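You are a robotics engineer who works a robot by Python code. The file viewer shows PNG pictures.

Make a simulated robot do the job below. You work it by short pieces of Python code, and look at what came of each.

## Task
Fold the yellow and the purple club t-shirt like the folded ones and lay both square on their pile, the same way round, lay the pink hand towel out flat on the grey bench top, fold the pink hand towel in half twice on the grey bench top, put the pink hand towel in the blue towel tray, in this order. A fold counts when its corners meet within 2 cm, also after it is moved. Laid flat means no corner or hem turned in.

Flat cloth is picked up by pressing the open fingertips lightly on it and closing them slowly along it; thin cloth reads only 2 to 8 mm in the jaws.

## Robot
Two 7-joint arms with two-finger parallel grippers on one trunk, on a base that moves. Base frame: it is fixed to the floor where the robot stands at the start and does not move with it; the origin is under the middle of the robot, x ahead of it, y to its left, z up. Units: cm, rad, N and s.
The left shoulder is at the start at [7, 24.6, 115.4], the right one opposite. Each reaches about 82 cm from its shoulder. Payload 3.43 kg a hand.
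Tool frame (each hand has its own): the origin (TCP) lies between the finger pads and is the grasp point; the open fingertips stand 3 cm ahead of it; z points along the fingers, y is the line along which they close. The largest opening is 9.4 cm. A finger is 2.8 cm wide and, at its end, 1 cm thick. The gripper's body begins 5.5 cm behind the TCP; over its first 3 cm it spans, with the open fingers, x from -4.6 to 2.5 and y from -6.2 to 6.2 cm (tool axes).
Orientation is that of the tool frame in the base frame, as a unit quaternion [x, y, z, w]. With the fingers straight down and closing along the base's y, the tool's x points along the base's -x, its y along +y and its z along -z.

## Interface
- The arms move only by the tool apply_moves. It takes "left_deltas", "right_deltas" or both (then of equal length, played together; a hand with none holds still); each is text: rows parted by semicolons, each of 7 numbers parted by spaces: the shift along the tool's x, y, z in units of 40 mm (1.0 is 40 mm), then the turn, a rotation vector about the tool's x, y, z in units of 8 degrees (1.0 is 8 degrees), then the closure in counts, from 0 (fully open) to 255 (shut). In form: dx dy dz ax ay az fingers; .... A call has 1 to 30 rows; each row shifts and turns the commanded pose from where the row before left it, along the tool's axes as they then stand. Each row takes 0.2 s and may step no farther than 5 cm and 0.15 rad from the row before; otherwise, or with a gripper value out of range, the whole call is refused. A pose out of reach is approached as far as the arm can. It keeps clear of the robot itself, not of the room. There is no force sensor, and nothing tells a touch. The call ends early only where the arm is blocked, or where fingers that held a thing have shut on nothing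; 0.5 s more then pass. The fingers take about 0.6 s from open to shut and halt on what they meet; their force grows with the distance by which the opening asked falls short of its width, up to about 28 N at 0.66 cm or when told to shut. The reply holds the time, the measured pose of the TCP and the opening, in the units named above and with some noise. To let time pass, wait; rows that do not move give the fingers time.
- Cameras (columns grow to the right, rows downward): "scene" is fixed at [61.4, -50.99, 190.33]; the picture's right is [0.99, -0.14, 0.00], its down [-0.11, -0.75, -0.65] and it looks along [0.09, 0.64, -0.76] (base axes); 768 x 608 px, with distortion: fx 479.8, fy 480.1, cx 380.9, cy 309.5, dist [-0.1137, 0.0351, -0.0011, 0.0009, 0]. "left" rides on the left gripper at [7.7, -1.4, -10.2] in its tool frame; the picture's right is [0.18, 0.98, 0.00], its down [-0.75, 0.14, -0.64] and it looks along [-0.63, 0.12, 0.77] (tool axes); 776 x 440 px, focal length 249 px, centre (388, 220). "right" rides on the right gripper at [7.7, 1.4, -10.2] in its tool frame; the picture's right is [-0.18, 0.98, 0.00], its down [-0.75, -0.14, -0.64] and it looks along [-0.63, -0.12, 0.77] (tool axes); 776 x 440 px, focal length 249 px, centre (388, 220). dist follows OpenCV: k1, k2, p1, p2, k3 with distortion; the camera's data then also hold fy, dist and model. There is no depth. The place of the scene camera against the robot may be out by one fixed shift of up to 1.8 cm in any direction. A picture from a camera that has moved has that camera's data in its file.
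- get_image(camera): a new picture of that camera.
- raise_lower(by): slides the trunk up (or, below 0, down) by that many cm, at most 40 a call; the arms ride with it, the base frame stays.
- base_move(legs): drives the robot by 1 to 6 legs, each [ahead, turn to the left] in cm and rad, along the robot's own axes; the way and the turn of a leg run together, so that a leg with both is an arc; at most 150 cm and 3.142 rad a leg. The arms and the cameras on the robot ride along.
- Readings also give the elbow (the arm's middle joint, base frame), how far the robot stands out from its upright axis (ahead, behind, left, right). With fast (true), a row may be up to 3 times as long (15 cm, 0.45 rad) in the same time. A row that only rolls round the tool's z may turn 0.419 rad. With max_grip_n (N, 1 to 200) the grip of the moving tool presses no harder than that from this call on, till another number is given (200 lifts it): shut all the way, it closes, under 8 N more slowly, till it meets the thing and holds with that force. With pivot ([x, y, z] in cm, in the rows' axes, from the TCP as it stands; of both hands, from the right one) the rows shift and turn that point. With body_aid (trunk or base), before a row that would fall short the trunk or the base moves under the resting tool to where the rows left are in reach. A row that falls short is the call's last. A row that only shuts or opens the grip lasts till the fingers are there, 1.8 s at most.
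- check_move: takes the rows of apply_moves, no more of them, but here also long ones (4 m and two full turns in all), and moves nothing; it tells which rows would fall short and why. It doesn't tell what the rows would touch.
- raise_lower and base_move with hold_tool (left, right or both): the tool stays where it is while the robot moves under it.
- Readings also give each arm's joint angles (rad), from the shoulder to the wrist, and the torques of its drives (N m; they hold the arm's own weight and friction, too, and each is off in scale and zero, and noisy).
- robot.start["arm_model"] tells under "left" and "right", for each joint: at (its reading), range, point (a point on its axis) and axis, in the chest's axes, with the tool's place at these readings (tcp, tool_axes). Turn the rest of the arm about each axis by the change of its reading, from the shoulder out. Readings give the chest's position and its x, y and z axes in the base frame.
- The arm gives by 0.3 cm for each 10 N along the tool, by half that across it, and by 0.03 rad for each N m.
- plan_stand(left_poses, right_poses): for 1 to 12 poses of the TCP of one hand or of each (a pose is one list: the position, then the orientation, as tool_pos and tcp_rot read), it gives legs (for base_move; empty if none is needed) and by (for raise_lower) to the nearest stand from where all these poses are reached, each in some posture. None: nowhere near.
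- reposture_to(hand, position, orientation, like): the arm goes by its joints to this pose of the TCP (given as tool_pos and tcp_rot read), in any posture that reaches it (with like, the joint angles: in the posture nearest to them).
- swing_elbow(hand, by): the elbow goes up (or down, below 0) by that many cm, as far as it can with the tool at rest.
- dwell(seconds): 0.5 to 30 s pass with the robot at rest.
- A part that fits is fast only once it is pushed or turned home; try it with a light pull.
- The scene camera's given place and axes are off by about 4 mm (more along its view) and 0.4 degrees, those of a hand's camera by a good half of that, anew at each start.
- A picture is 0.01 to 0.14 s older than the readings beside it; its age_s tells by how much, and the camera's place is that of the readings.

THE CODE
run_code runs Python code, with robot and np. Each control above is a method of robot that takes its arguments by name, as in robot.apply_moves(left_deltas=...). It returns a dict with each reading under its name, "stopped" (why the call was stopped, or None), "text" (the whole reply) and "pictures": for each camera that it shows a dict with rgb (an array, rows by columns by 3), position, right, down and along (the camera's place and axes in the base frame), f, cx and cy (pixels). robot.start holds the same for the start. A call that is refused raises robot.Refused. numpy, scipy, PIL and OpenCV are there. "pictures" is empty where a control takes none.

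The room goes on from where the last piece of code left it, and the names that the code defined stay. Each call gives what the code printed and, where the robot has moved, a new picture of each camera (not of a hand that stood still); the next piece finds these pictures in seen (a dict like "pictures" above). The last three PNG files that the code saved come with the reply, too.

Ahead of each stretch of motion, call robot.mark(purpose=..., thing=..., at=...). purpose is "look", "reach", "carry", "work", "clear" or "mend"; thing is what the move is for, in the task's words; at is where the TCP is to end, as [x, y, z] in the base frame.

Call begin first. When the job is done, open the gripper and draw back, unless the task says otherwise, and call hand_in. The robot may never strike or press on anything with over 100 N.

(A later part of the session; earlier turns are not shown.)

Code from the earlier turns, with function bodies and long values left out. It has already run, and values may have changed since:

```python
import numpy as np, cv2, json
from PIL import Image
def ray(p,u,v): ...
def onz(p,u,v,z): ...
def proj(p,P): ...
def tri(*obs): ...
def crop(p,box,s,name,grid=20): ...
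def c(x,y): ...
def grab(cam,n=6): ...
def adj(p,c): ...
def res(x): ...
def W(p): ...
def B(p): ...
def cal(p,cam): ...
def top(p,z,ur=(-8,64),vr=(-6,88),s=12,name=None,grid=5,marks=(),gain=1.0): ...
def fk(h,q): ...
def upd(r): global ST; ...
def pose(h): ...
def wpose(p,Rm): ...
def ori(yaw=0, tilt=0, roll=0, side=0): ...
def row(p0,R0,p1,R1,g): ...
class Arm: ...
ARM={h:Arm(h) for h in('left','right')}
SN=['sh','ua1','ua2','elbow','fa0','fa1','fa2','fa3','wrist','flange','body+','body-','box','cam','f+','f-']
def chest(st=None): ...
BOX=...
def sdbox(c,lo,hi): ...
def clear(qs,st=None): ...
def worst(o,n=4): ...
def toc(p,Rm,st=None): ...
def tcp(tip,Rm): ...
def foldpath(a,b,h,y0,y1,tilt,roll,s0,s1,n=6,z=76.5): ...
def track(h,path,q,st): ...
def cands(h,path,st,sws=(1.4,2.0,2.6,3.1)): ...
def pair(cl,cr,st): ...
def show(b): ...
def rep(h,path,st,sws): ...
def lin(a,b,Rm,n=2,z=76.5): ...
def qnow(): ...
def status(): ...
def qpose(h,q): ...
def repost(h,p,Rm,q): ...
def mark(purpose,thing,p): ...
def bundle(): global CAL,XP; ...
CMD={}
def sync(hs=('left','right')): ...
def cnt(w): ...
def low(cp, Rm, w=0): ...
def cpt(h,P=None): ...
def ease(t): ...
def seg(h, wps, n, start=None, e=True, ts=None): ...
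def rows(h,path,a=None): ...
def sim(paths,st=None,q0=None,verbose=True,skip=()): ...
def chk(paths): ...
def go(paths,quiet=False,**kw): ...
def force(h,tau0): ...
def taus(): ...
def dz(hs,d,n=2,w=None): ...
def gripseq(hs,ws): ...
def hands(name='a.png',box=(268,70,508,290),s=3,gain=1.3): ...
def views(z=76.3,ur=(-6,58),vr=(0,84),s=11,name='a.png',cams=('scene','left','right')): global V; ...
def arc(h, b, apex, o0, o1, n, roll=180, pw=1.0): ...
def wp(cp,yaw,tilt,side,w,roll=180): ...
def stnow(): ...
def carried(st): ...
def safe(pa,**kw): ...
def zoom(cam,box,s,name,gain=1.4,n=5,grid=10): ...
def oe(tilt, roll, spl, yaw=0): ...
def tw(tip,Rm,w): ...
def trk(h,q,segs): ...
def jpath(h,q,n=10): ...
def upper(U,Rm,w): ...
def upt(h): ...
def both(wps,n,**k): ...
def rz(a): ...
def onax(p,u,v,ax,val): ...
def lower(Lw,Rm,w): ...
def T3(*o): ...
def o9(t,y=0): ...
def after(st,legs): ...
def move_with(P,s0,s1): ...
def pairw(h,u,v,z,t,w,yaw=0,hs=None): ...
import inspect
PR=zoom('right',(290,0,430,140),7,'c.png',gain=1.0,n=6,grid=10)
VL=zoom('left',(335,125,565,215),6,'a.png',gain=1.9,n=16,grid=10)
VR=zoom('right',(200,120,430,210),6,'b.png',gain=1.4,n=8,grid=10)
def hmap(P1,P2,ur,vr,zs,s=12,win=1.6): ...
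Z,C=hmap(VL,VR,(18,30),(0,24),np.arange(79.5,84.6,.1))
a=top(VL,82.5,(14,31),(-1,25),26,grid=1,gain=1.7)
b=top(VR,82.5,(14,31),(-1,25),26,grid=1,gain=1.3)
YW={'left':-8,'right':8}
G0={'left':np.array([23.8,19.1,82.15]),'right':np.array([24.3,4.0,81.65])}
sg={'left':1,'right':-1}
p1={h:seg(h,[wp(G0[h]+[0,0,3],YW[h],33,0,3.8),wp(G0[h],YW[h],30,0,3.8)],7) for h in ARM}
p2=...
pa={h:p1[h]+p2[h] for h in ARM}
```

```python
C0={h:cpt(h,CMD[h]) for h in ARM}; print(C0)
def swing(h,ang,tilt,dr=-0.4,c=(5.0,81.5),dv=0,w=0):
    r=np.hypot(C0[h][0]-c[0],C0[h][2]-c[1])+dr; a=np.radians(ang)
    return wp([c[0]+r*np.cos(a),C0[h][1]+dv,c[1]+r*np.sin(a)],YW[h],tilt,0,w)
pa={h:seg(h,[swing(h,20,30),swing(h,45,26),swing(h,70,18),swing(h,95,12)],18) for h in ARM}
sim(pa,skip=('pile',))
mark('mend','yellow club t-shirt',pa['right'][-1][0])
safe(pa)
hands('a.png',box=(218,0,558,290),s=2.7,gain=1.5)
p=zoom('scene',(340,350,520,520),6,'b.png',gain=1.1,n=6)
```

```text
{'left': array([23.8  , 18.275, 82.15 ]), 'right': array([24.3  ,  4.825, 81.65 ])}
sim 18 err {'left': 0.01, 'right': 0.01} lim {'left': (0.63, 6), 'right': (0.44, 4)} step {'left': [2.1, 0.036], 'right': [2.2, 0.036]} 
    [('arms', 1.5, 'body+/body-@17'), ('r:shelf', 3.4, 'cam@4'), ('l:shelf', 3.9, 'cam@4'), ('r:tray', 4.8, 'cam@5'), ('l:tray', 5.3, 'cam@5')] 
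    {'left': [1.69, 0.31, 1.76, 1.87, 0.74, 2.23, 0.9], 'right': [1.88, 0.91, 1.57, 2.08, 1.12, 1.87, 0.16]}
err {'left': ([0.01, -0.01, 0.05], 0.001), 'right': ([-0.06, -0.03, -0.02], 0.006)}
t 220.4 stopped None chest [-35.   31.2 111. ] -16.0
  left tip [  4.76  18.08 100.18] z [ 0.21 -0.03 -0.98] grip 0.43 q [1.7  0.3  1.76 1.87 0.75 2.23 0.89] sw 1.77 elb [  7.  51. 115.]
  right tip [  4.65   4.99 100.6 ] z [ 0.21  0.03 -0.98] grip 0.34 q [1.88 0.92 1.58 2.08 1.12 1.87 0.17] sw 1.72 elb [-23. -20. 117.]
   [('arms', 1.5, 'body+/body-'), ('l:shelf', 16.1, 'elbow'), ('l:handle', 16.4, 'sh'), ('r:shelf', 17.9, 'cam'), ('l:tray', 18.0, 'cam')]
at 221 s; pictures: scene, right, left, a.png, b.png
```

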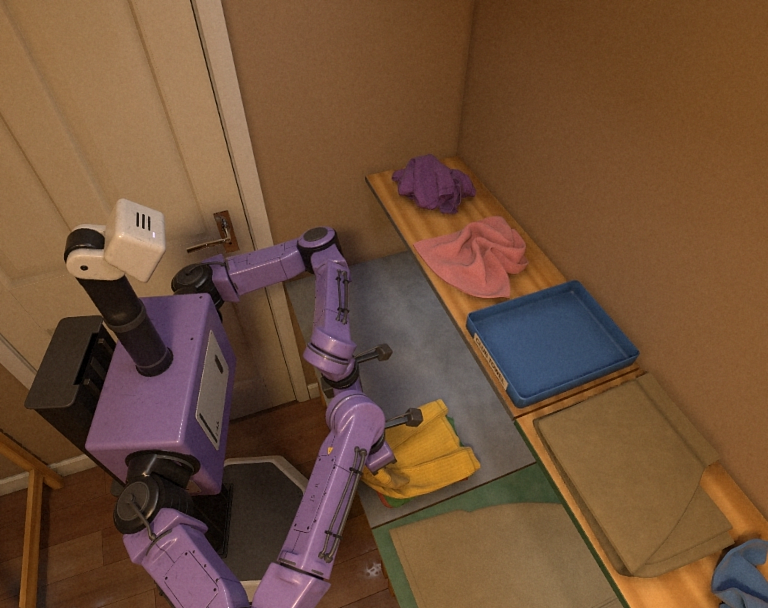

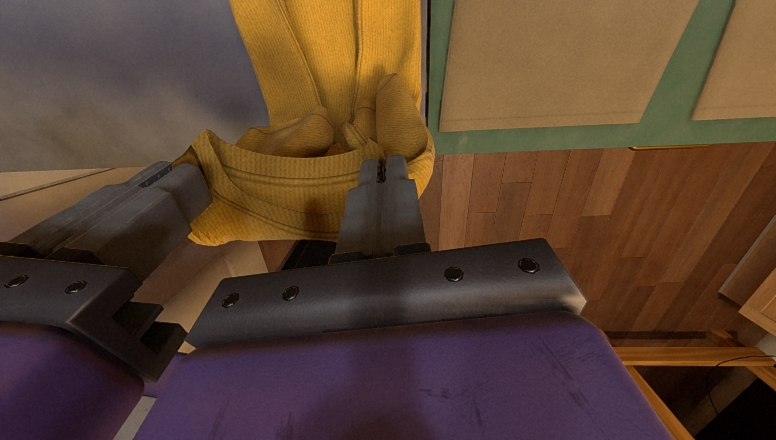

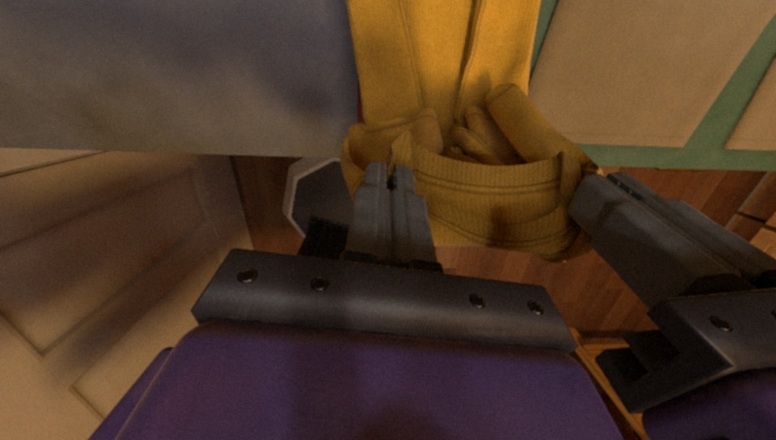

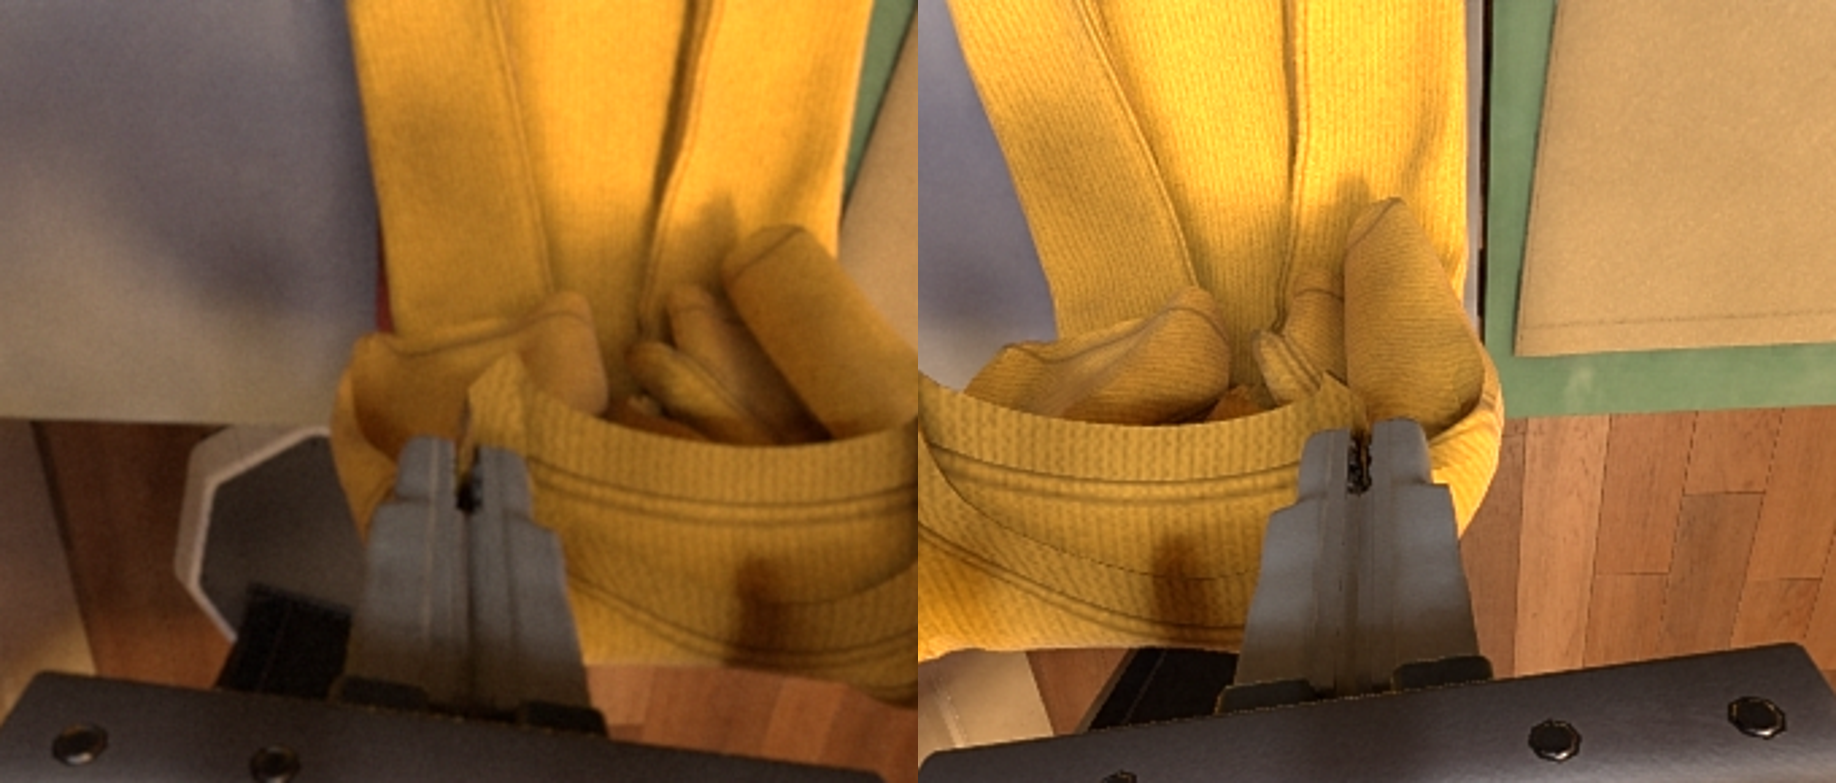

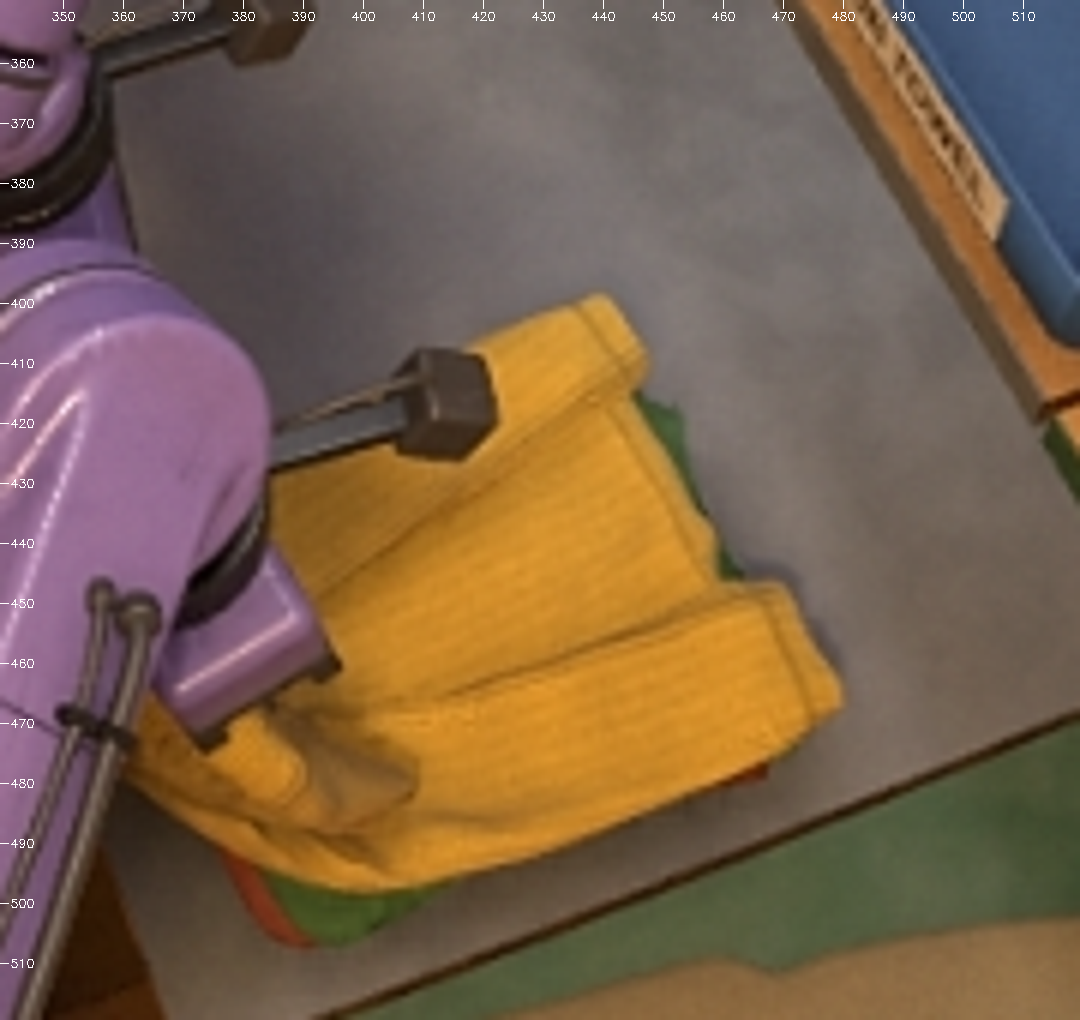

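```python
BOX['pile']=([4,1.5,70],[29,21,80])
print({h:cpt(h,CMD[h]).round(1) for h in ARM})
s0=stnow()
def pairp(c,ang,hs,ol,orr,w=0):
    d=rz(ang)@np.array([0,hs,0]); c=np.array(c,float)
    return {'left':wp(c+d,*ol,w),'right':wp(c-d,*orr,w)}
for dth in (0,16):
  s1=after(s0,[[0,np.radians(dth)]]); cs=carried(s1)
  print(dth,{h:cpt(h,cs[h]).round(1) for h in ARM})
  for ol,orr in [((-40,25,-12),(-10,25,15)),((-55,30,0),(-25,20,20)),((-60,15,-5),(-50,5,25)),((-50,35,0),(10,30,0))]:
    K=[pairp([7,29,101],-25,6.7,np.array(ol)*.5+np.array([-8,12,0])*.5,np.array(orr)*.5+np.array([8,12,0])*.5),pairp([9.5,41,93],-55,6.7,ol,orr),pairp([11,52,79.5],-72,6.7,ol,orr)]
    pa={h:seg(h,[k[h] for k in K],22,start=cs[h]) for h in ARM}
    print(ol,orr); sim(pa,s1,qnow())
```

```text
{'left': array([ 3.4, 18.3, 99.8]), 'right': array([  3.4,   4.8, 100.3])}
Traceback (most recent call last):
  File "code87", line 9, in <module>
    print(dth,{h:cpt(h,cs[h]).round(1) for h in ARM})
                 ~~~^^^^^^^^^
  File "code20", line 13, in cpt
    p,Rm=P or pose(h); sx=0 if abs(Rm[2,0])<1e-3 else -np.sign(Rm[2,0]); return p+Rm@np.array([1.4*sx,0,3])
    ^^^^
ValueError: too many values to unpack (expected 2)
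at 221 s; pictures: none, as the robot has not moved
```

```python
for dth in (0,16):
  s1=after(s0,[[0,np.radians(dth)]]); cs=carried(s1)
  print(dth,{h:cpt(h,cs[h][:2]).round(1) for h in ARM})
  for ol,orr in [((-40,25,-12),(-10,25,15)),((-55,30,0),(-25,20,20)),((-60,15,-5),(-50,5,25)),((-50,35,0),(10,30,0))]:
    K=[pairp([7,29,101],-25,6.7,np.array(ol)*.5+np.array([-8,12,0])*.5,np.array(orr)*.5+np.array([8,12,0])*.5),pairp([9.5,41,93],-55,6.7,ol,orr),pairp([11,52,79.5],-72,6.7,ol,orr)]
    pa={h:seg(h,[k[h] for k in K],22,start=cs[h]) for h in ARM}
    print(ol,orr); sim(pa,s1,qnow())
```

```text
0 {'left': array([ 3.4, 18.3, 99.8]), 'right': array([  3.4,   4.8, 100.3])}
(-40, 25, -12) (-10, 25, 15)
sim 22 err {'left': 0, 'right': 0.01} lim {'left': (0.24, 4), 'right': (0.0, 2)} step {'left': [2.8, 0.057], 'right': [3.1, 0.045]} 
    [('l:frame', -5.8, 'elbow@16'), ('l:wall', -4.4, 'elbow@19'), ('l:handle', -2.7, 'elbow@13'), ('arms', 1.5, 'body+/body-@0'), ('l:shelf', 6.2, 'cam@15')] 
    {'left': [1.04, 1.62, 1.75, 2.02, 1.45, 0.95, -0.35], 'right': [1.01, -0.4, 1.57, 1.37, 0.02, 1.75, 1.15]}
(-55, 30, 0) (-25, 20, 20)
sim 22 err {'left': 0, 'right': 0} lim {'left': (0.17, 4), 'right': (0.0, 2)} step {'left': [2.8, 0.079], 'right': [3.0, 0.063]} 
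    [('l:frame', -5.7, 'elbow@14'), ('l:wall', -4.8, 'elbow@19'), ('l:handle', -2.3, 'elbow@13'), ('arms', 1.5, 'body+/body-@0'), ('l:shelf', 9.1, 'cam@16')] 
    {'left': [1.14, 1.67, 1.62, 2.1, 1.36, 0.83, -0.54], 'right': [1.09, -0.4, 1.52, 1.36, 0.14, 1.72, 1.48]}
(-60, 15, -5) (-50, 5, 25)
sim 22 err {'left': 0, 'right': 0} lim {'left': (0.34, 4), 'right': (0.03, 2)} step {'left': [2.8, 0.083], 'right': [3.1, 0.091]} 
    [('l:frame', -4.8, 'elbow@21'), ('l:handle', -4.0, 'elbow@21'), ('l:wall', -2.9, 'elbow@21'), ('arms', 1.5, 'body+/body-@0'), ('l:shelf', 6.3, 'cam@15')] 
    {'left': [1.2, 1.48, 1.67, 1.95, 1.25, 1.31, -0.7], 'right': [1.3, -0.37, 1.41, 1.4, 0.5, 1.49, 2.06]}
(-50, 35, 0) (10, 30, 0)
sim 22 err {'left': 0, 'right': 4.66} lim {'left': (0.11, 4), 'right': (0.0, 2)} step {'left': [2.8, 0.076], 'right': [3.2, 0.029]} 
    [('l:frame', -5.7, 'elbow@13'), ('l:wall', -5.2, 'elbow@19'), ('l:handle', -2.1, 'elbow@12'), ('arms', 1.4, 'body+/body-@3'), ('r:chest', 7.3, 'elbow@20')] 
    {'left': [1.13, 1.72, 1.58, 2.14, 1.36, 0.67, -0.41], 'right': [1.06, -0.4, 1.5, 1.32, 0.02, 1.91, 0.78]}
16 {'left': array([ 5.5, 29.4, 99.8]), 'right': array([  9.1,  16.4, 100.3])}
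(-40, 25, -12) (-10, 25, 15)
sim 22 err {'left': 0, 'right': 0.01} lim {'left': (0.51, 4), 'right': (0.24, 4)} step {'left': [2.6, 0.097], 'right': [3.0, 0.089]} 
    [('l:handle', -9.7, 'elbow@21'), ('l:frame', -5.0, 'elbow@15'), ('l:wall', -4.2, 'elbow@21'), ('arms', 1.4, 'body+/body-@0'), ('l:shelf', 6.2, 'cam@14')] 
    {'left': [1.01, 1.1, 1.92, 1.78, 1.2, 1.24, -0.42], 'right': [1.43, -0.14, 1.34, 1.61, 0.43, 1.6, 1.65]}
(-55, 30, 0) (-25, 20, 20)
sim 22 err {'left': 0.01, 'right': 0} lim {'left': (0.44, 4), 'right': (0.25, 4)} step {'left': [2.6, 0.121], 'right': [3.0, 0.108]} 
    [('l:handle', -8.6, 'elbow@21'), ('l:frame', -5.2, 'elbow@14'), ('l:wall', -5.1, 'elbow@21'), ('arms', 1.4, 'body+/body-@0'), ('l:shelf', 9.1, 'cam@15')] 
    {'left': [1.06, 1.16, 1.83, 1.87, 1.18, 1.08, -0.61], 'right': [1.41, -0.13, 1.36, 1.61, 0.42, 1.63, 1.89]}
(-60, 15, -5) (-50, 5, 25)
sim 22 err {'left': 0, 'right': 0.01} lim {'left': (0.6, 4), 'right': (0.28, 4)} step {'left': [2.6, 0.125], 'right': [2.9, 0.136]} 
    [('l:handle', -7.5, 'elbow@21'), ('l:frame', -4.0, 'elbow@21'), ('l:wall', -2.1, 'elbow@21'), ('arms', 1.5, 'body+/body-@0'), ('l:shelf', 6.3, 'cam@15')] 
    {'left': [1.24, 0.98, 1.71, 1.69, 1.12, 1.47, -0.79], 'right': [1.34, -0.06, 1.42, 1.65, 0.43, 1.58, 2.24]}
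(-50, 35, 0) (10, 30, 0)
sim 22 err {'left': 0, 'right': 0.01} lim {'left': (0.37, 4), 'right': (0.16, 2)} step {'left': [2.6, 0.113], 'right': [3.0, 0.058]} 
    [('l:handle', -8.5, 'elbow@21'), ('l:wall', -5.9, 'elbow@21'), ('l:frame', -5.1, 'elbow@13'), ('arms', 1.0, 'body+/body-@2'), ('l:bench', 9.5, 'body+@21')] 
    {'left': [1.0, 1.21, 1.86, 1.93, 1.19, 0.93, -0.48], 'right': [1.5, -0.24, 1.29, 1.54, 0.48, 1.64, 1.26]}
at 221 s; pictures: none, as the robot has not moved
```

```python
for legs in ([[-14,0.28]],[[-18,0.30]]):
  s1=after(s0,legs); print(legs,np.round(s1,1))
  qh=qnow()
  for t in np.linspace(0,1,8)[1:]:
      st_=after(s0,[[legs[0][0]*t,legs[0][1]*t]])
      for h in ARM: qh[h],e=ARM[h].ik(*toc(*CMD[h],st_),qh[h],None,25)
  print({h:qh[h].round(2).tolist() for h in ARM},worst(clear(qh,s1),3))
  for ol,orr in [((-40,25,-12),(-10,25,15)),((-55,25,0),(-25,20,20)),((-60,15,-5),(-50,5,25))]:
    K=[pairp([5,23,102],-25,6.7,np.array(ol)*.4+np.array([-8,12,0])*.6,np.array(orr)*.4+np.array([8,12,0])*.6),pairp([8.5,38,94],-55,6.7,ol,orr),pairp([11,51,79.5],-72,6.7,ol,orr)]
    pa={h:seg(h,[k[h] for k in K],22) for h in ARM}
    print(ol,orr); sim(pa,s1,qh)
```

```text
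[[-14, 0.28]] [-48.8  33.1   0.  111. ]
{'left': [1.73, -0.23, 1.7, 0.94, 0.8, 2.0, 0.37], 'right': [1.9, 1.07, 1.49, 1.8, 1.05, 1.9, -0.02]} [('arms', 1.5, 'body+/body-'), ('l:chest', 15.7, 'elbow'), ('l:handle', 17.2, 'ua1')]
(-40, 25, -12) (-10, 25, 15)
sim 22 err {'left': 0, 'right': 0} lim {'left': (0.2, 2), 'right': (0.33, 2)} step {'left': [2.8, 0.056], 'right': [3.0, 0.045]} 
    [('l:handle', -2.8, 'elbow@18'), ('arms', 1.5, 'body+/body-@0'), ('l:wall', 4.1, 'elbow@18'), ('l:frame', 4.3, 'elbow@16'), ('l:shelf', 6.7, 'cam@15')] 
    {'left': [1.18, 0.6, 1.93, 1.04, 1.17, 1.38, -0.73], 'right': [1.37, -0.07, 1.45, 1.27, 0.55, 1.4, 1.33]}
(-55, 25, 0) (-25, 20, 20)
sim 22 err {'left': 0, 'right': 0} lim {'left': (0.2, 2), 'right': (0.34, 2)} step {'left': [2.8, 0.076], 'right': [3.0, 0.064]} 
    [('l:handle', -3.5, 'elbow@19'), ('arms', 1.5, 'body+/body-@0'), ('l:wall', 3.4, 'elbow@19'), ('l:frame', 3.9, 'elbow@17'), ('l:shelf', 8.9, 'cam@16')] 
    {'left': [1.22, 0.63, 1.84, 1.14, 1.14, 1.32, -0.9], 'right': [1.36, -0.06, 1.47, 1.27, 0.53, 1.42, 1.57]}
(-60, 15, -5) (-50, 5, 25)
sim 22 err {'left': 0, 'right': 0} lim {'left': (0.2, 2), 'right': (0.39, 2)} step {'left': [2.9, 0.081], 'right': [3.2, 0.092]} 
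    [('l:handle', 1.4, 'elbow@18'), ('arms', 1.5, 'body+/body-@0'), ('l:shelf', 6.8, 'cam@15'), ('l:frame', 7.0, 'elbow@18'), ('l:wall', 8.3, 'elbow@18')] 
    {'left': [1.34, 0.44, 1.73, 0.83, 1.15, 1.57, -1.16], 'right': [1.31, -0.01, 1.54, 1.29, 0.58, 1.4, 1.9]}
[[-18, 0.3]] [-52.8  33.5   1.2 111. ]
{'left': [1.85, -0.4, 1.43, 0.55, 1.2, 1.82, 0.25], 'right': [1.89, 1.01, 1.47, 1.64, 1.05, 1.88, -0.09]} [('arms', 2.5, 'body+/body-'), ('l:chest', 13.3, 'elbow'), ('l:shelf', 17.1, 'cam')]
(-40, 25, -12) (-10, 25, 15)
sim 22 err {'left': 0, 'right': 0} lim {'left': (0.01, 2), 'right': (0.33, 2)} step {'left': [2.8, 0.056], 'right': [3.0, 0.045]} 
    [('arms', 1.5, 'body+/body-@0'), ('l:handle', 1.5, 'elbow@17'), ('l:shelf', 6.7, 'cam@15'), ('l:wall', 8.3, 'elbow@16'), ('l:frame', 8.6, 'elbow@16')] 
    {'left': [1.36, 0.35, 1.64, 0.59, 1.5, 1.33, -0.93], 'right': [1.36, -0.08, 1.49, 1.13, 0.6, 1.34, 1.23]}
(-55, 25, 0) (-25, 20, 20)
sim 22 err {'left': 0, 'right': 0} lim {'left': (0.0, 2), 'right': (0.33, 2)} step {'left': [2.8, 0.076], 'right': [3.0, 0.064]} 
    [('l:handle', 0.8, 'elbow@18'), ('arms', 1.5, 'body+/body-@0'), ('l:wall', 7.6, 'elbow@17'), ('l:frame', 8.2, 'elbow@17'), ('l:shelf', 8.9, 'cam@16')] 
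    {'left': [1.39, 0.41, 1.57, 0.77, 1.45, 1.24, -1.06], 'right': [1.35, -0.07, 1.51, 1.13, 0.58, 1.37, 1.47]}
(-60, 15, -5) (-50, 5, 25)
sim 22 err {'left': 5.03, 'right': 0.01} lim {'left': (0.0, 2), 'right': (0.37, 2)} step {'left': [2.9, 0.081], 'right': [3.2, 0.092]} 
    [('arms', 1.5, 'body+/body-@0'), ('l:shelf', 6.8, 'cam@15'), ('l:handle', 6.8, 'elbow@20'), ('r:bench', 9.1, 'body+@21'), ('l:bench', 11.2, 'body-@21')] 
    {'left': [1.43, 0.02, 1.29, 0.1, 1.66, 1.59, -1.51], 'right': [1.31, -0.03, 1.57, 1.14, 0.63, 1.35, 1.8]}
at 221 s; pictures: none, as the robot has not moved
```

```python
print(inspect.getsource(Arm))
legs=[[-14,0.28]]; s1=after(s0,legs)
for sw in (None,2.1,2.35):
  qh=qnow()
  if sw: qh['left'],e=ARM['left'].ik(*toc(*CMD['left']),qh['left'],sw,200); print('elbow',(chest()[0]+chest()[1]@ARM['left'].fk(qh['left'])[2][3]).round(0),e)
  for t in np.linspace(0,1,8)[1:]:
      st_=after(s0,[[legs[0][0]*t,legs[0][1]*t]])
      for h in ARM: qh[h],e=ARM[h].ik(*toc(*CMD[h],st_),qh[h],None,25)
  for ol,orr,ve in [((-55,18,-5),(-35,12,22),47),((-55,18,-5),(-35,12,22),51)]:
    K=[pairp([5,21,101.5],-25,6.7,np.array(ol)*.4+np.array([-8,12,0])*.6,np.array(orr)*.4+np.array([8,12,0])*.6),pairp([8.5,ve-12,93],-55,6.7,ol,orr),pairp([11,ve,79.5],-72,6.7,ol,orr)]
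    pa={h:seg(h,[k[h] for k in K],22) for h in ARM}
    print(sw,ve); sim(pa,s1,qh)
```

```text
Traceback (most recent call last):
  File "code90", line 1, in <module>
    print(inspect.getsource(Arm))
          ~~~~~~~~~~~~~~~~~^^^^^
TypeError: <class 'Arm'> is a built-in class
at 221 s; pictures: none, as the robot has not moved
```

```python
print(SN)
legs=[[-14,0.28]]; s1=after(s0,legs)
for sw in (None,2.1,2.35):
  qh=qnow()
  if sw: qh['left'],e=ARM['left'].ik(*toc(*CMD['left']),qh['left'],sw,200); print('elbow',(chest()[0]+chest()[1]@ARM['left'].fk(qh['left'])[2][3]).round(0),e)
  for t in np.linspace(0,1,8)[1:]:
      st_=after(s0,[[legs[0][0]*t,legs[0][1]*t]])
      for h in ARM: qh[h],e=ARM[h].ik(*toc(*CMD[h],st_),qh[h],None,25)
  for ol,orr,ve in [((-55,18,-5),(-35,12,22),47),((-55,18,-5),(-35,12,22),51)]:
    K=[pairp([5,21,101.5],-25,6.7,np.array(ol)*.4+np.array([-8,12,0])*.6,np.array(orr)*.4+np.array([8,12,0])*.6),pairp([8.5,ve-12,93],-55,6.7,ol,orr),pairp([11,ve,79.5],-72,6.7,ol,orr)]
    pa={h:seg(h,[k[h] for k in K],22) for h in ARM}
    print(sw,ve); sim(pa,s1,qh)
```

```text
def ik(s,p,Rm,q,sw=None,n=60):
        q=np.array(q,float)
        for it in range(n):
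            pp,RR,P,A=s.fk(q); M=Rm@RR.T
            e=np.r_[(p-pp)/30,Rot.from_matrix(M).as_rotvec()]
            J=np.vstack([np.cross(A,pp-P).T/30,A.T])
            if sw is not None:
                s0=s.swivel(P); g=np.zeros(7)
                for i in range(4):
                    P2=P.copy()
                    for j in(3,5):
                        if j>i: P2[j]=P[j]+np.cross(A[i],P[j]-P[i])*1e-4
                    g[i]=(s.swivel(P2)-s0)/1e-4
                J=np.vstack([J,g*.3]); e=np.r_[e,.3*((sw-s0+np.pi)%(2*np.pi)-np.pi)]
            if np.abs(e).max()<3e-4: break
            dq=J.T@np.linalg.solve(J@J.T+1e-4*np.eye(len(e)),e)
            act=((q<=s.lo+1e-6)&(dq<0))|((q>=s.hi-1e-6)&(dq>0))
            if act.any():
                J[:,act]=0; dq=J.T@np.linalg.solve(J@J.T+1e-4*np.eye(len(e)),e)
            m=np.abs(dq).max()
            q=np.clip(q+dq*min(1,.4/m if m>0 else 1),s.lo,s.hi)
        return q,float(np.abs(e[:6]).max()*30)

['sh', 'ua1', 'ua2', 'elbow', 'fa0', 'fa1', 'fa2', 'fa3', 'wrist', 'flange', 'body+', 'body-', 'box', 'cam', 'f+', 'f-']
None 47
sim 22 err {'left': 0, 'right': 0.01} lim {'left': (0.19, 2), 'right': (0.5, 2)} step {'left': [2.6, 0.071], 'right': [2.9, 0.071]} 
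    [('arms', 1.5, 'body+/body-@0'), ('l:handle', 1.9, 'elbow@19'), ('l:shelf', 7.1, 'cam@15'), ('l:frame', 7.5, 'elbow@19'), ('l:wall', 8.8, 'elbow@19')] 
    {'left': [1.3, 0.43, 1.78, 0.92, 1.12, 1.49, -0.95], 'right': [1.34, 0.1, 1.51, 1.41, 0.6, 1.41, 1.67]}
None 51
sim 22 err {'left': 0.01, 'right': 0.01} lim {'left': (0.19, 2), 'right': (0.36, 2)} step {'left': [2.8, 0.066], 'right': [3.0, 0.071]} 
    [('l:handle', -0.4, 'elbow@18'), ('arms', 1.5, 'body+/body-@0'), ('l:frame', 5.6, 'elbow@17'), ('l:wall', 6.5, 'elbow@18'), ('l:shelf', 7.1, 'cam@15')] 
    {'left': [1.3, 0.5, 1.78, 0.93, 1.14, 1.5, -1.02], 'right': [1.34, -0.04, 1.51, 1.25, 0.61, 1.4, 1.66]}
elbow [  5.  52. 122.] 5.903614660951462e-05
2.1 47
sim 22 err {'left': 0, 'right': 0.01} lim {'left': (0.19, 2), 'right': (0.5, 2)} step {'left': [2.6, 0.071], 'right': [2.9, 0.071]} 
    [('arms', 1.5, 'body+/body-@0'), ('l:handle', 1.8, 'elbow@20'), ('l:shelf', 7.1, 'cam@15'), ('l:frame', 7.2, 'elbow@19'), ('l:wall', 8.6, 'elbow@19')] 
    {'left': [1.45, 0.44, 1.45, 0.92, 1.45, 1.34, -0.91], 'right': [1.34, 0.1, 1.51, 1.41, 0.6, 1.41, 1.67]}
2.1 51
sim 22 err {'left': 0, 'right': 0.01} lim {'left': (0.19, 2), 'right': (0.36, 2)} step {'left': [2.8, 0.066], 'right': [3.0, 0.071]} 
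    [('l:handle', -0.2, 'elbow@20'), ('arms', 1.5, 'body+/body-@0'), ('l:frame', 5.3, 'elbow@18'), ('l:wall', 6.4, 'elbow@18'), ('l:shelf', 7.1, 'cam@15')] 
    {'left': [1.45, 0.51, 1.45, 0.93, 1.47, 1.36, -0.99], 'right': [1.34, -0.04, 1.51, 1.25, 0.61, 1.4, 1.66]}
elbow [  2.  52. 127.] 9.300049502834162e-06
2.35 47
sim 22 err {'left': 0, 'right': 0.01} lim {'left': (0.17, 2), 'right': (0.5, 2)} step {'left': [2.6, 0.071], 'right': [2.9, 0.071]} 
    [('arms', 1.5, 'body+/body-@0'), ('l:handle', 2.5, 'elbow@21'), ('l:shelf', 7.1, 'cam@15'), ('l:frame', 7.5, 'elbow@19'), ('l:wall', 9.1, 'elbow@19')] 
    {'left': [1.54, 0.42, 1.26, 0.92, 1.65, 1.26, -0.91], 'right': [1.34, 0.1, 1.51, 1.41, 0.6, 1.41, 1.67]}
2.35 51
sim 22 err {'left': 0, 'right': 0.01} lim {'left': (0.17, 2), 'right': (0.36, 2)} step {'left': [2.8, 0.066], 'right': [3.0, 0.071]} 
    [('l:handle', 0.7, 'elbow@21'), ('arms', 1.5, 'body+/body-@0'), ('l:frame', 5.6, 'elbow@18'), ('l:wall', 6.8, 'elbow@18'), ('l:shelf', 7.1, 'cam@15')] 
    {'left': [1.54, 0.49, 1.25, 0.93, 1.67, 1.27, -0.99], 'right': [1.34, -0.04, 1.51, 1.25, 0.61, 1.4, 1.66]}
at 221 s; pictures: none, as the robot has not moved
```

```python
for legs,up in (([[-12,0.26]],0),([[-12,0.26]],7),([[-14,0.2]],5)):
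  s1=after(s0,legs); s1=(*s1[:3],s1[3]+up)
  qh=qnow()
  for t in np.linspace(0,1,8)[1:]:
      st_=after(s0,[[legs[0][0]*t,legs[0][1]*t]]); st_=(*st_[:3],st_[3]+up*t)
      for h in ARM: qh[h],e=ARM[h].ik(*toc(*CMD[h],st_),qh[h],None,25)
  for ol,orr,ve in [((-45,15,5),(-25,15,32),47),((-35,20,0),(-5,22,25),47)]:
    K=[pairp([5,21,101.5],-25,6.7,np.array(ol)*.4+np.array([-8,12,0])*.6,np.array(orr)*.4+np.array([8,12,0])*.6),pairp([8.5,ve-12,93],-55,6.7,ol,orr),pairp([11,ve,79.5],-68,6.7,ol,orr)]
    pa={h:seg(h,[k[h] for k in K],22) for h in ARM}
    print(legs,up,ol); sim(pa,s1,qh)
```

```text
[[-12, 0.26]] 0 (-45, 15, 5)
sim 22 err {'left': 0.01, 'right': 0} lim {'left': (0.27, 2), 'right': (0.45, 4)} step {'left': [2.6, 0.058], 'right': [2.8, 0.069]} 
    [('l:handle', -1.6, 'elbow@21'), ('arms', 1.5, 'body+/body-@0'), ('l:frame', 3.9, 'elbow@21'), ('l:wall', 5.3, 'elbow@21'), ('r:bench', 7.8, 'body+@21')] 
    {'left': [1.32, 0.6, 1.66, 1.29, 0.91, 1.42, -0.47], 'right': [1.28, 0.23, 1.51, 1.61, 0.49, 1.2, 1.72]}
[[-12, 0.26]] 0 (-35, 20, 0)
sim 22 err {'left': 0, 'right': 0.01} lim {'left': (0.27, 2), 'right': (0.49, 4)} step {'left': [2.6, 0.044], 'right': [2.8, 0.047]} 
    [('l:handle', -3.0, 'elbow@21'), ('arms', 1.5, 'body+/body-@0'), ('l:frame', 3.1, 'elbow@21'), ('l:wall', 3.9, 'elbow@21'), ('l:shelf', 7.8, 'cam@15')] 
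    {'left': [1.25, 0.65, 1.75, 1.34, 0.92, 1.36, -0.29], 'right': [1.31, 0.21, 1.5, 1.57, 0.59, 1.18, 1.35]}
[[-12, 0.26]] 7 (-45, 15, 5)
sim 22 err {'left': 0.01, 'right': 0} lim {'left': (0.29, 2), 'right': (0.45, 4)} step {'left': [2.6, 0.058], 'right': [2.8, 0.069]} 
    [('l:handle', 0.2, 'elbow@21'), ('arms', 1.5, 'body+/body-@0'), ('l:frame', 5.3, 'elbow@19'), ('l:wall', 6.8, 'elbow@20'), ('r:bench', 7.8, 'body+@21')] 
    {'left': [1.21, 0.54, 1.64, 1.18, 0.91, 1.28, -0.46], 'right': [1.13, 0.2, 1.49, 1.49, 0.4, 1.09, 1.75]}
[[-12, 0.26]] 7 (-35, 20, 0)
sim 22 err {'left': 0, 'right': 0.01} lim {'left': (0.29, 2), 'right': (0.47, 4)} step {'left': [2.6, 0.044], 'right': [2.8, 0.047]} 
    [('l:handle', -1.4, 'elbow@21'), ('arms', 1.5, 'body+/body-@0'), ('l:frame', 4.3, 'elbow@18'), ('l:wall', 5.4, 'elbow@20'), ('l:shelf', 7.8, 'cam@15')] 
    {'left': [1.15, 0.59, 1.73, 1.23, 0.92, 1.21, -0.28], 'right': [1.17, 0.18, 1.47, 1.45, 0.51, 1.07, 1.37]}
[[-14, 0.2]] 5 (-45, 15, 5)
sim 22 err {'left': 0.01, 'right': 0.01} lim {'left': (0.33, 2), 'right': (0.53, 2)} step {'left': [2.6, 0.058], 'right': [2.8, 0.069]} 
    [('l:handle', -0.2, 'elbow@21'), ('arms', 1.5, 'body+/body-@0'), ('l:frame', 5.2, 'elbow@20'), ('l:wall', 6.6, 'elbow@21'), ('r:bench', 7.8, 'body+@21')] 
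    {'left': [1.24, 0.6, 1.66, 1.19, 0.92, 1.31, -0.47], 'right': [1.16, 0.13, 1.53, 1.4, 0.48, 1.08, 1.62]}
[[-14, 0.2]] 5 (-35, 20, 0)
sim 22 err {'left': 0, 'right': 0.01} lim {'left': (0.33, 2), 'right': (0.5, 2)} step {'left': [2.6, 0.044], 'right': [2.8, 0.047]} 
    [('l:handle', -1.8, 'elbow@21'), ('arms', 1.5, 'body+/body-@0'), ('l:frame', 4.2, 'elbow@19'), ('l:wall', 5.1, 'elbow@21'), ('l:shelf', 7.8, 'cam@15')] 
    {'left': [1.17, 0.65, 1.75, 1.23, 0.93, 1.25, -0.29], 'right': [1.19, 0.1, 1.51, 1.36, 0.6, 1.07, 1.24]}
at 221 s; pictures: none, as the robot has not moved
```

```python
mark('mend','yellow club t-shirt',[11,46,82])
r=upd(robot.base_move(legs=[[-14,0.28]],hold_tool='both')); print(r['stopped']); upd(robot.dwell(seconds=0.5)); sync(); status()
ol,orr,ve=(-55,18,-5),(-35,12,22),46
K=[pairp([5,21,101.5],-25,6.7,np.array(ol)*.4+np.array([-8,12,0])*.6,np.array(orr)*.4+np.array([8,12,0])*.6),pairp([8.5,ve-12,93],-55,6.7,ol,orr),pairp([11,ve,79.5],-72,6.7,ol,orr)]
pa={h:seg(h,[k[h] for k in K],22) for h in ARM}
q1=sim(pa)
if worst(clear(q1),3)[0][1]>1: safe(pa)
hands('a.png',box=(118,0,658,330),s=1.8,gain=1.4)
```

```text
None
t 225.4 stopped None chest [-48.8  33.1 111. ] 0.4
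  left tip [  4.87  18.31 100.21] z [ 0.21 -0.02 -0.98] grip 0.43 q [ 1.74 -0.24  1.69  0.93  0.82  2.    0.37] sw 1.8 elb [-15.  48. 116.]
  right tip [  4.88   5.27 100.63] z [ 0.2   0.03 -0.98] grip 0.34 q [ 1.93  1.07  1.46  1.8   1.06  1.89 -0.02] sw 1.57 elb [-26. -15. 116.]
   [('arms', 1.4, 'body+/body-'), ('l:chest', 15.6, 'elbow'), ('l:handle', 17.3, 'ua1'), ('l:shelf', 17.5, 'cam'), ('r:shelf', 17.6, 'cam')]
sim 22 err {'left': 0.01, 'right': 0.01} lim {'left': (0.19, 2), 'right': (0.54, 2)} step {'left': [2.6, 0.072], 'right': [2.9, 0.072]} 
    [('arms', 1.4, 'body+/body-@0'), ('l:handle', 2.6, 'elbow@19'), ('l:shelf', 7.1, 'cam@15'), ('l:frame', 8.1, 'elbow@19'), ('r:bench', 9.3, 'body+@21')] 
    {'left': [1.31, 0.4, 1.76, 0.9, 1.12, 1.49, -0.94], 'right': [1.36, 0.14, 1.49, 1.45, 0.62, 1.39, 1.69]}
err {'left': ([-0.06, 0.05, -0.03], 0.002), 'right': ([0.09, 0.1, -0.06], 0.007)}
t 230.2 stopped None chest [-48.8  33.2 111. ] 0.4
  left tip [18.11 47.05 79.9 ] z [ 0.11 -0.3  -0.95] grip 0.43 q [ 1.32  0.41  1.73  0.92  1.16  1.47 -0.92] sw 1.44 elb [-15.  67. 105.]
  right tip [ 5.79 43.14 79.71] z [ 0.38  0.18 -0.91] grip 0.32 q [1.37 0.14 1.48 1.44 0.62 1.39 1.69] sw 1.69 elb [-13.   8. 105.]
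   [('l:handle', 2.4, 'elbow'), ('arms', 6.0, 'body+/f-'), ('l:frame', 8.0, 'elbow'), ('r:bench', 9.2, 'body+'), ('l:wall', 9.3, 'elbow')]
at 230 s; pictures: scene, right, left, a.png
```

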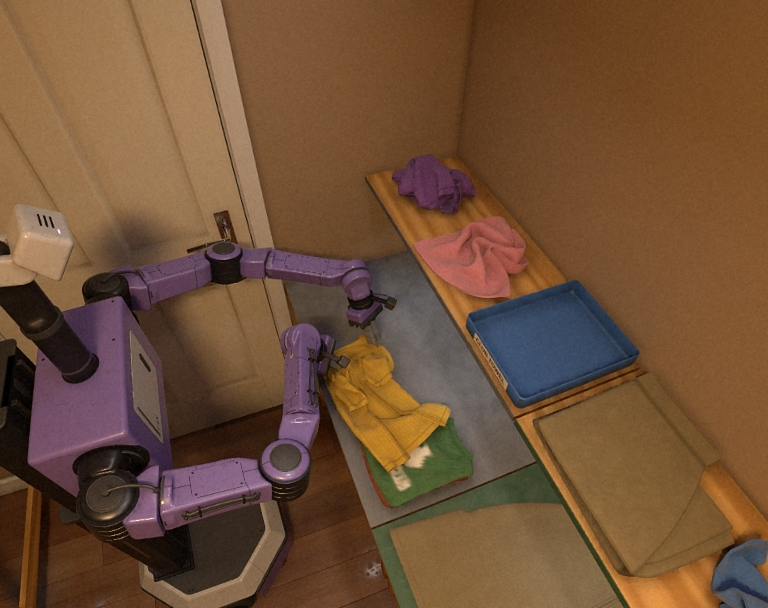

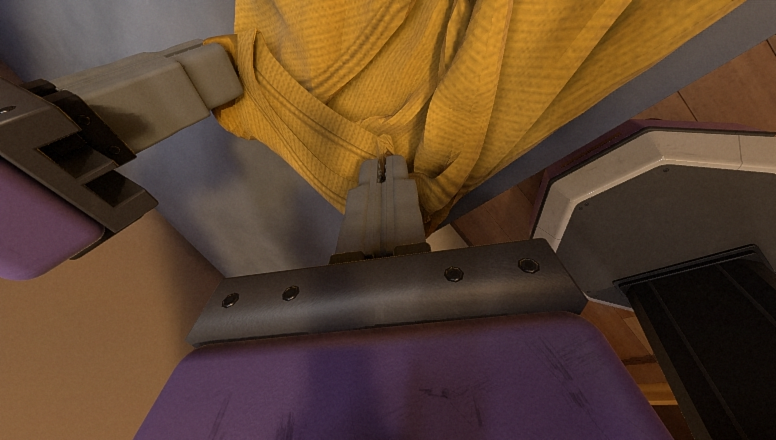

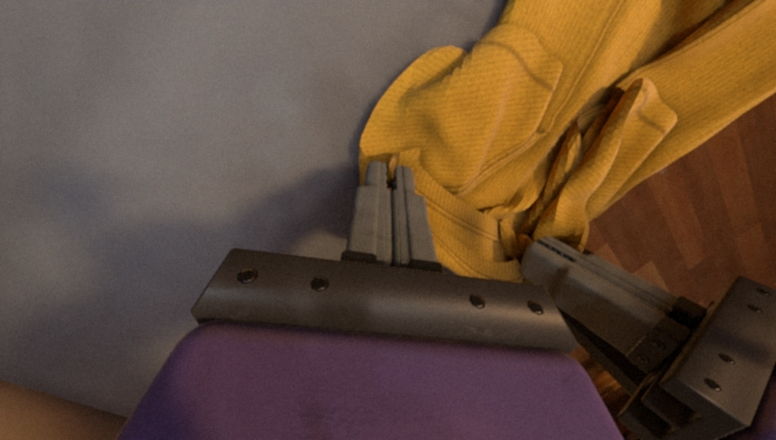

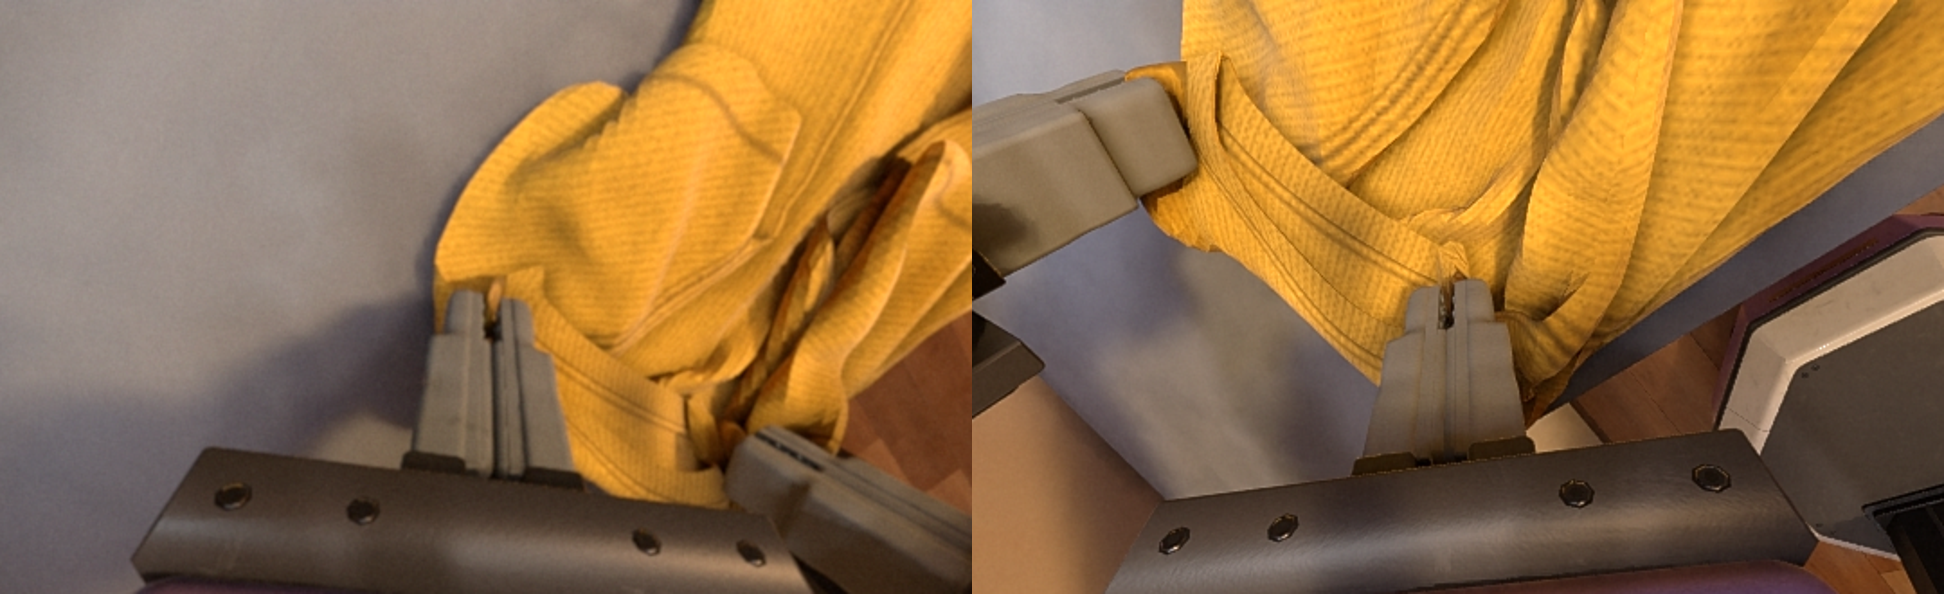

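```python
gl=wp([20,45,91],-35,35,0,3.6); gr=wp([9,30,92],-5,35,8,3.6)
pa={'left':seg('left',[(CMD['left'][0],CMD['left'][1],2.6),(CMD['left'][0]+[0,1,5],CMD['left'][1],3.2),gl],14,ts=[0,.15,.45,1]),
    'right':seg('right',[(CMD['right'][0],CMD['right'][1],2.6),(CMD['right'][0]+[-1,0,7],CMD['right'][1],3.2),gr],14,ts=[0,.15,.45,1])}
q1=sim(pa)
```

```text
sim 14 err {'left': 0, 'right': 0} lim {'left': (0.72, 3), 'right': (0.54, 2)} step {'left': [2.0, 0.081], 'right': [2.7, 0.106]} 
    [('l:handle', -2.2, 'elbow@11'), ('l:frame', 4.4, 'elbow@10'), ('l:wall', 4.7, 'elbow@11'), ('l:shelf', 5.9, 'cam@11'), ('arms', 6.1, 'body+/f-@0')] 
    {'left': [1.37, 0.57, 1.84, 1.32, 0.95, 1.27, -0.24], 'right': [1.73, 0.5, 1.39, 1.79, 0.66, 1.46, 1.14]}
at 230 s; pictures: none, as the robot has not moved
```

```python
mark('mend','yellow club t-shirt',gl[0])
pa={h:[(CMD[h][0],CMD[h][1],1.6),(CMD[h][0],CMD[h][1],2.6),(CMD[h][0]+[0,0,.5],CMD[h][1],2.8)] for h in ARM}
go(pa,quiet=True)
upd(robot.raise_lower(by=11)); upd(robot.dwell(seconds=0.5)); sync(); status()
gl=wp([20,42,91],-35,32,0,3.6); gr=wp([9,28,92],-5,35,8,3.6)
pa={'left':seg('left',[gl],8),'right':seg('right',[gr],8)}
q1=sim(pa)
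if worst(clear(q1),3)[0][1]>1: safe(pa)
VL=zoom('left',(250,0,776,300),3,'a.png',gain=1.5,n=8,grid=20)
VR=zoom('right',(100,0,626,300),3,'b.png',gain=1.2,n=4,grid=20)
VS=zoom('scene',(310,320,470,480),7,'c.png',gain=1.2,n=8,grid=10)
```

```text
t 234.2 stopped None chest [-48.7  33.1 122. ] 0.4
  left tip [18.22 46.98 91.34] z [ 0.11 -0.3  -0.95] grip 2.88 q [ 1.31  0.4   1.77  0.91  1.12  1.49 -0.93] sw 1.4 elb [-15.  67. 115.]
  right tip [ 5.76 43.07 91.23] z [ 0.38  0.18 -0.9 ] grip 2.63 q [1.36 0.15 1.5  1.46 0.61 1.4  1.68] sw 1.67 elb [-13.   7. 116.]
   [('l:shelf', 4.6, 'cam'), ('l:handle', 5.9, 'elbow'), ('arms', 6.1, 'body+/f-'), ('l:frame', 8.1, 'elbow'), ('l:wall', 9.4, 'elbow')]
sim 8 err {'left': 0, 'right': 0} lim {'left': (0.73, 3), 'right': (0.57, 2)} step {'left': [1.0, 0.072], 'right': [2.5, 0.1]} 
    [('l:handle', 3.8, 'elbow@7'), ('l:shelf', 4.6, 'cam@0'), ('arms', 6.2, 'body+/f-@0'), ('l:frame', 7.6, 'elbow@3'), ('l:wall', 8.6, 'elbow@4')] 
    {'left': [1.2, 0.42, 1.84, 1.16, 0.85, 1.14, -0.21], 'right': [1.55, 0.52, 1.28, 1.77, 0.48, 1.29, 1.29]}
err {'left': ([-0.05, -0.06, 0.07], 0.003), 'right': ([-0.09, -0.02, 0.06], 0.006)}
t 236.2 stopped None chest [-48.8  33.1 122. ] 0.4
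  left tip [20.92 41.26 91.81] z [ 0.43 -0.3  -0.85] grip 3.49 q [ 1.2   0.42  1.83  1.16  0.86  1.15 -0.21] sw 1.35 elb [-16.  67. 113.]
  right tip [10.03 27.76 92.85] z [ 0.58  0.06 -0.81] grip 3.53 q [1.56 0.52 1.27 1.77 0.49 1.29 1.29] sw 1.86 elb [-15.  -3. 121.]
   [('l:handle', 3.8, 'elbow'), ('l:shelf', 5.4, 'cam'), ('l:frame', 7.9, 'elbow'), ('l:wall', 8.9, 'elbow'), ('arms', 9.4, 'body+/f-')]
at 236 s; pictures: scene, right, left, a.png, b.png, c.png
```

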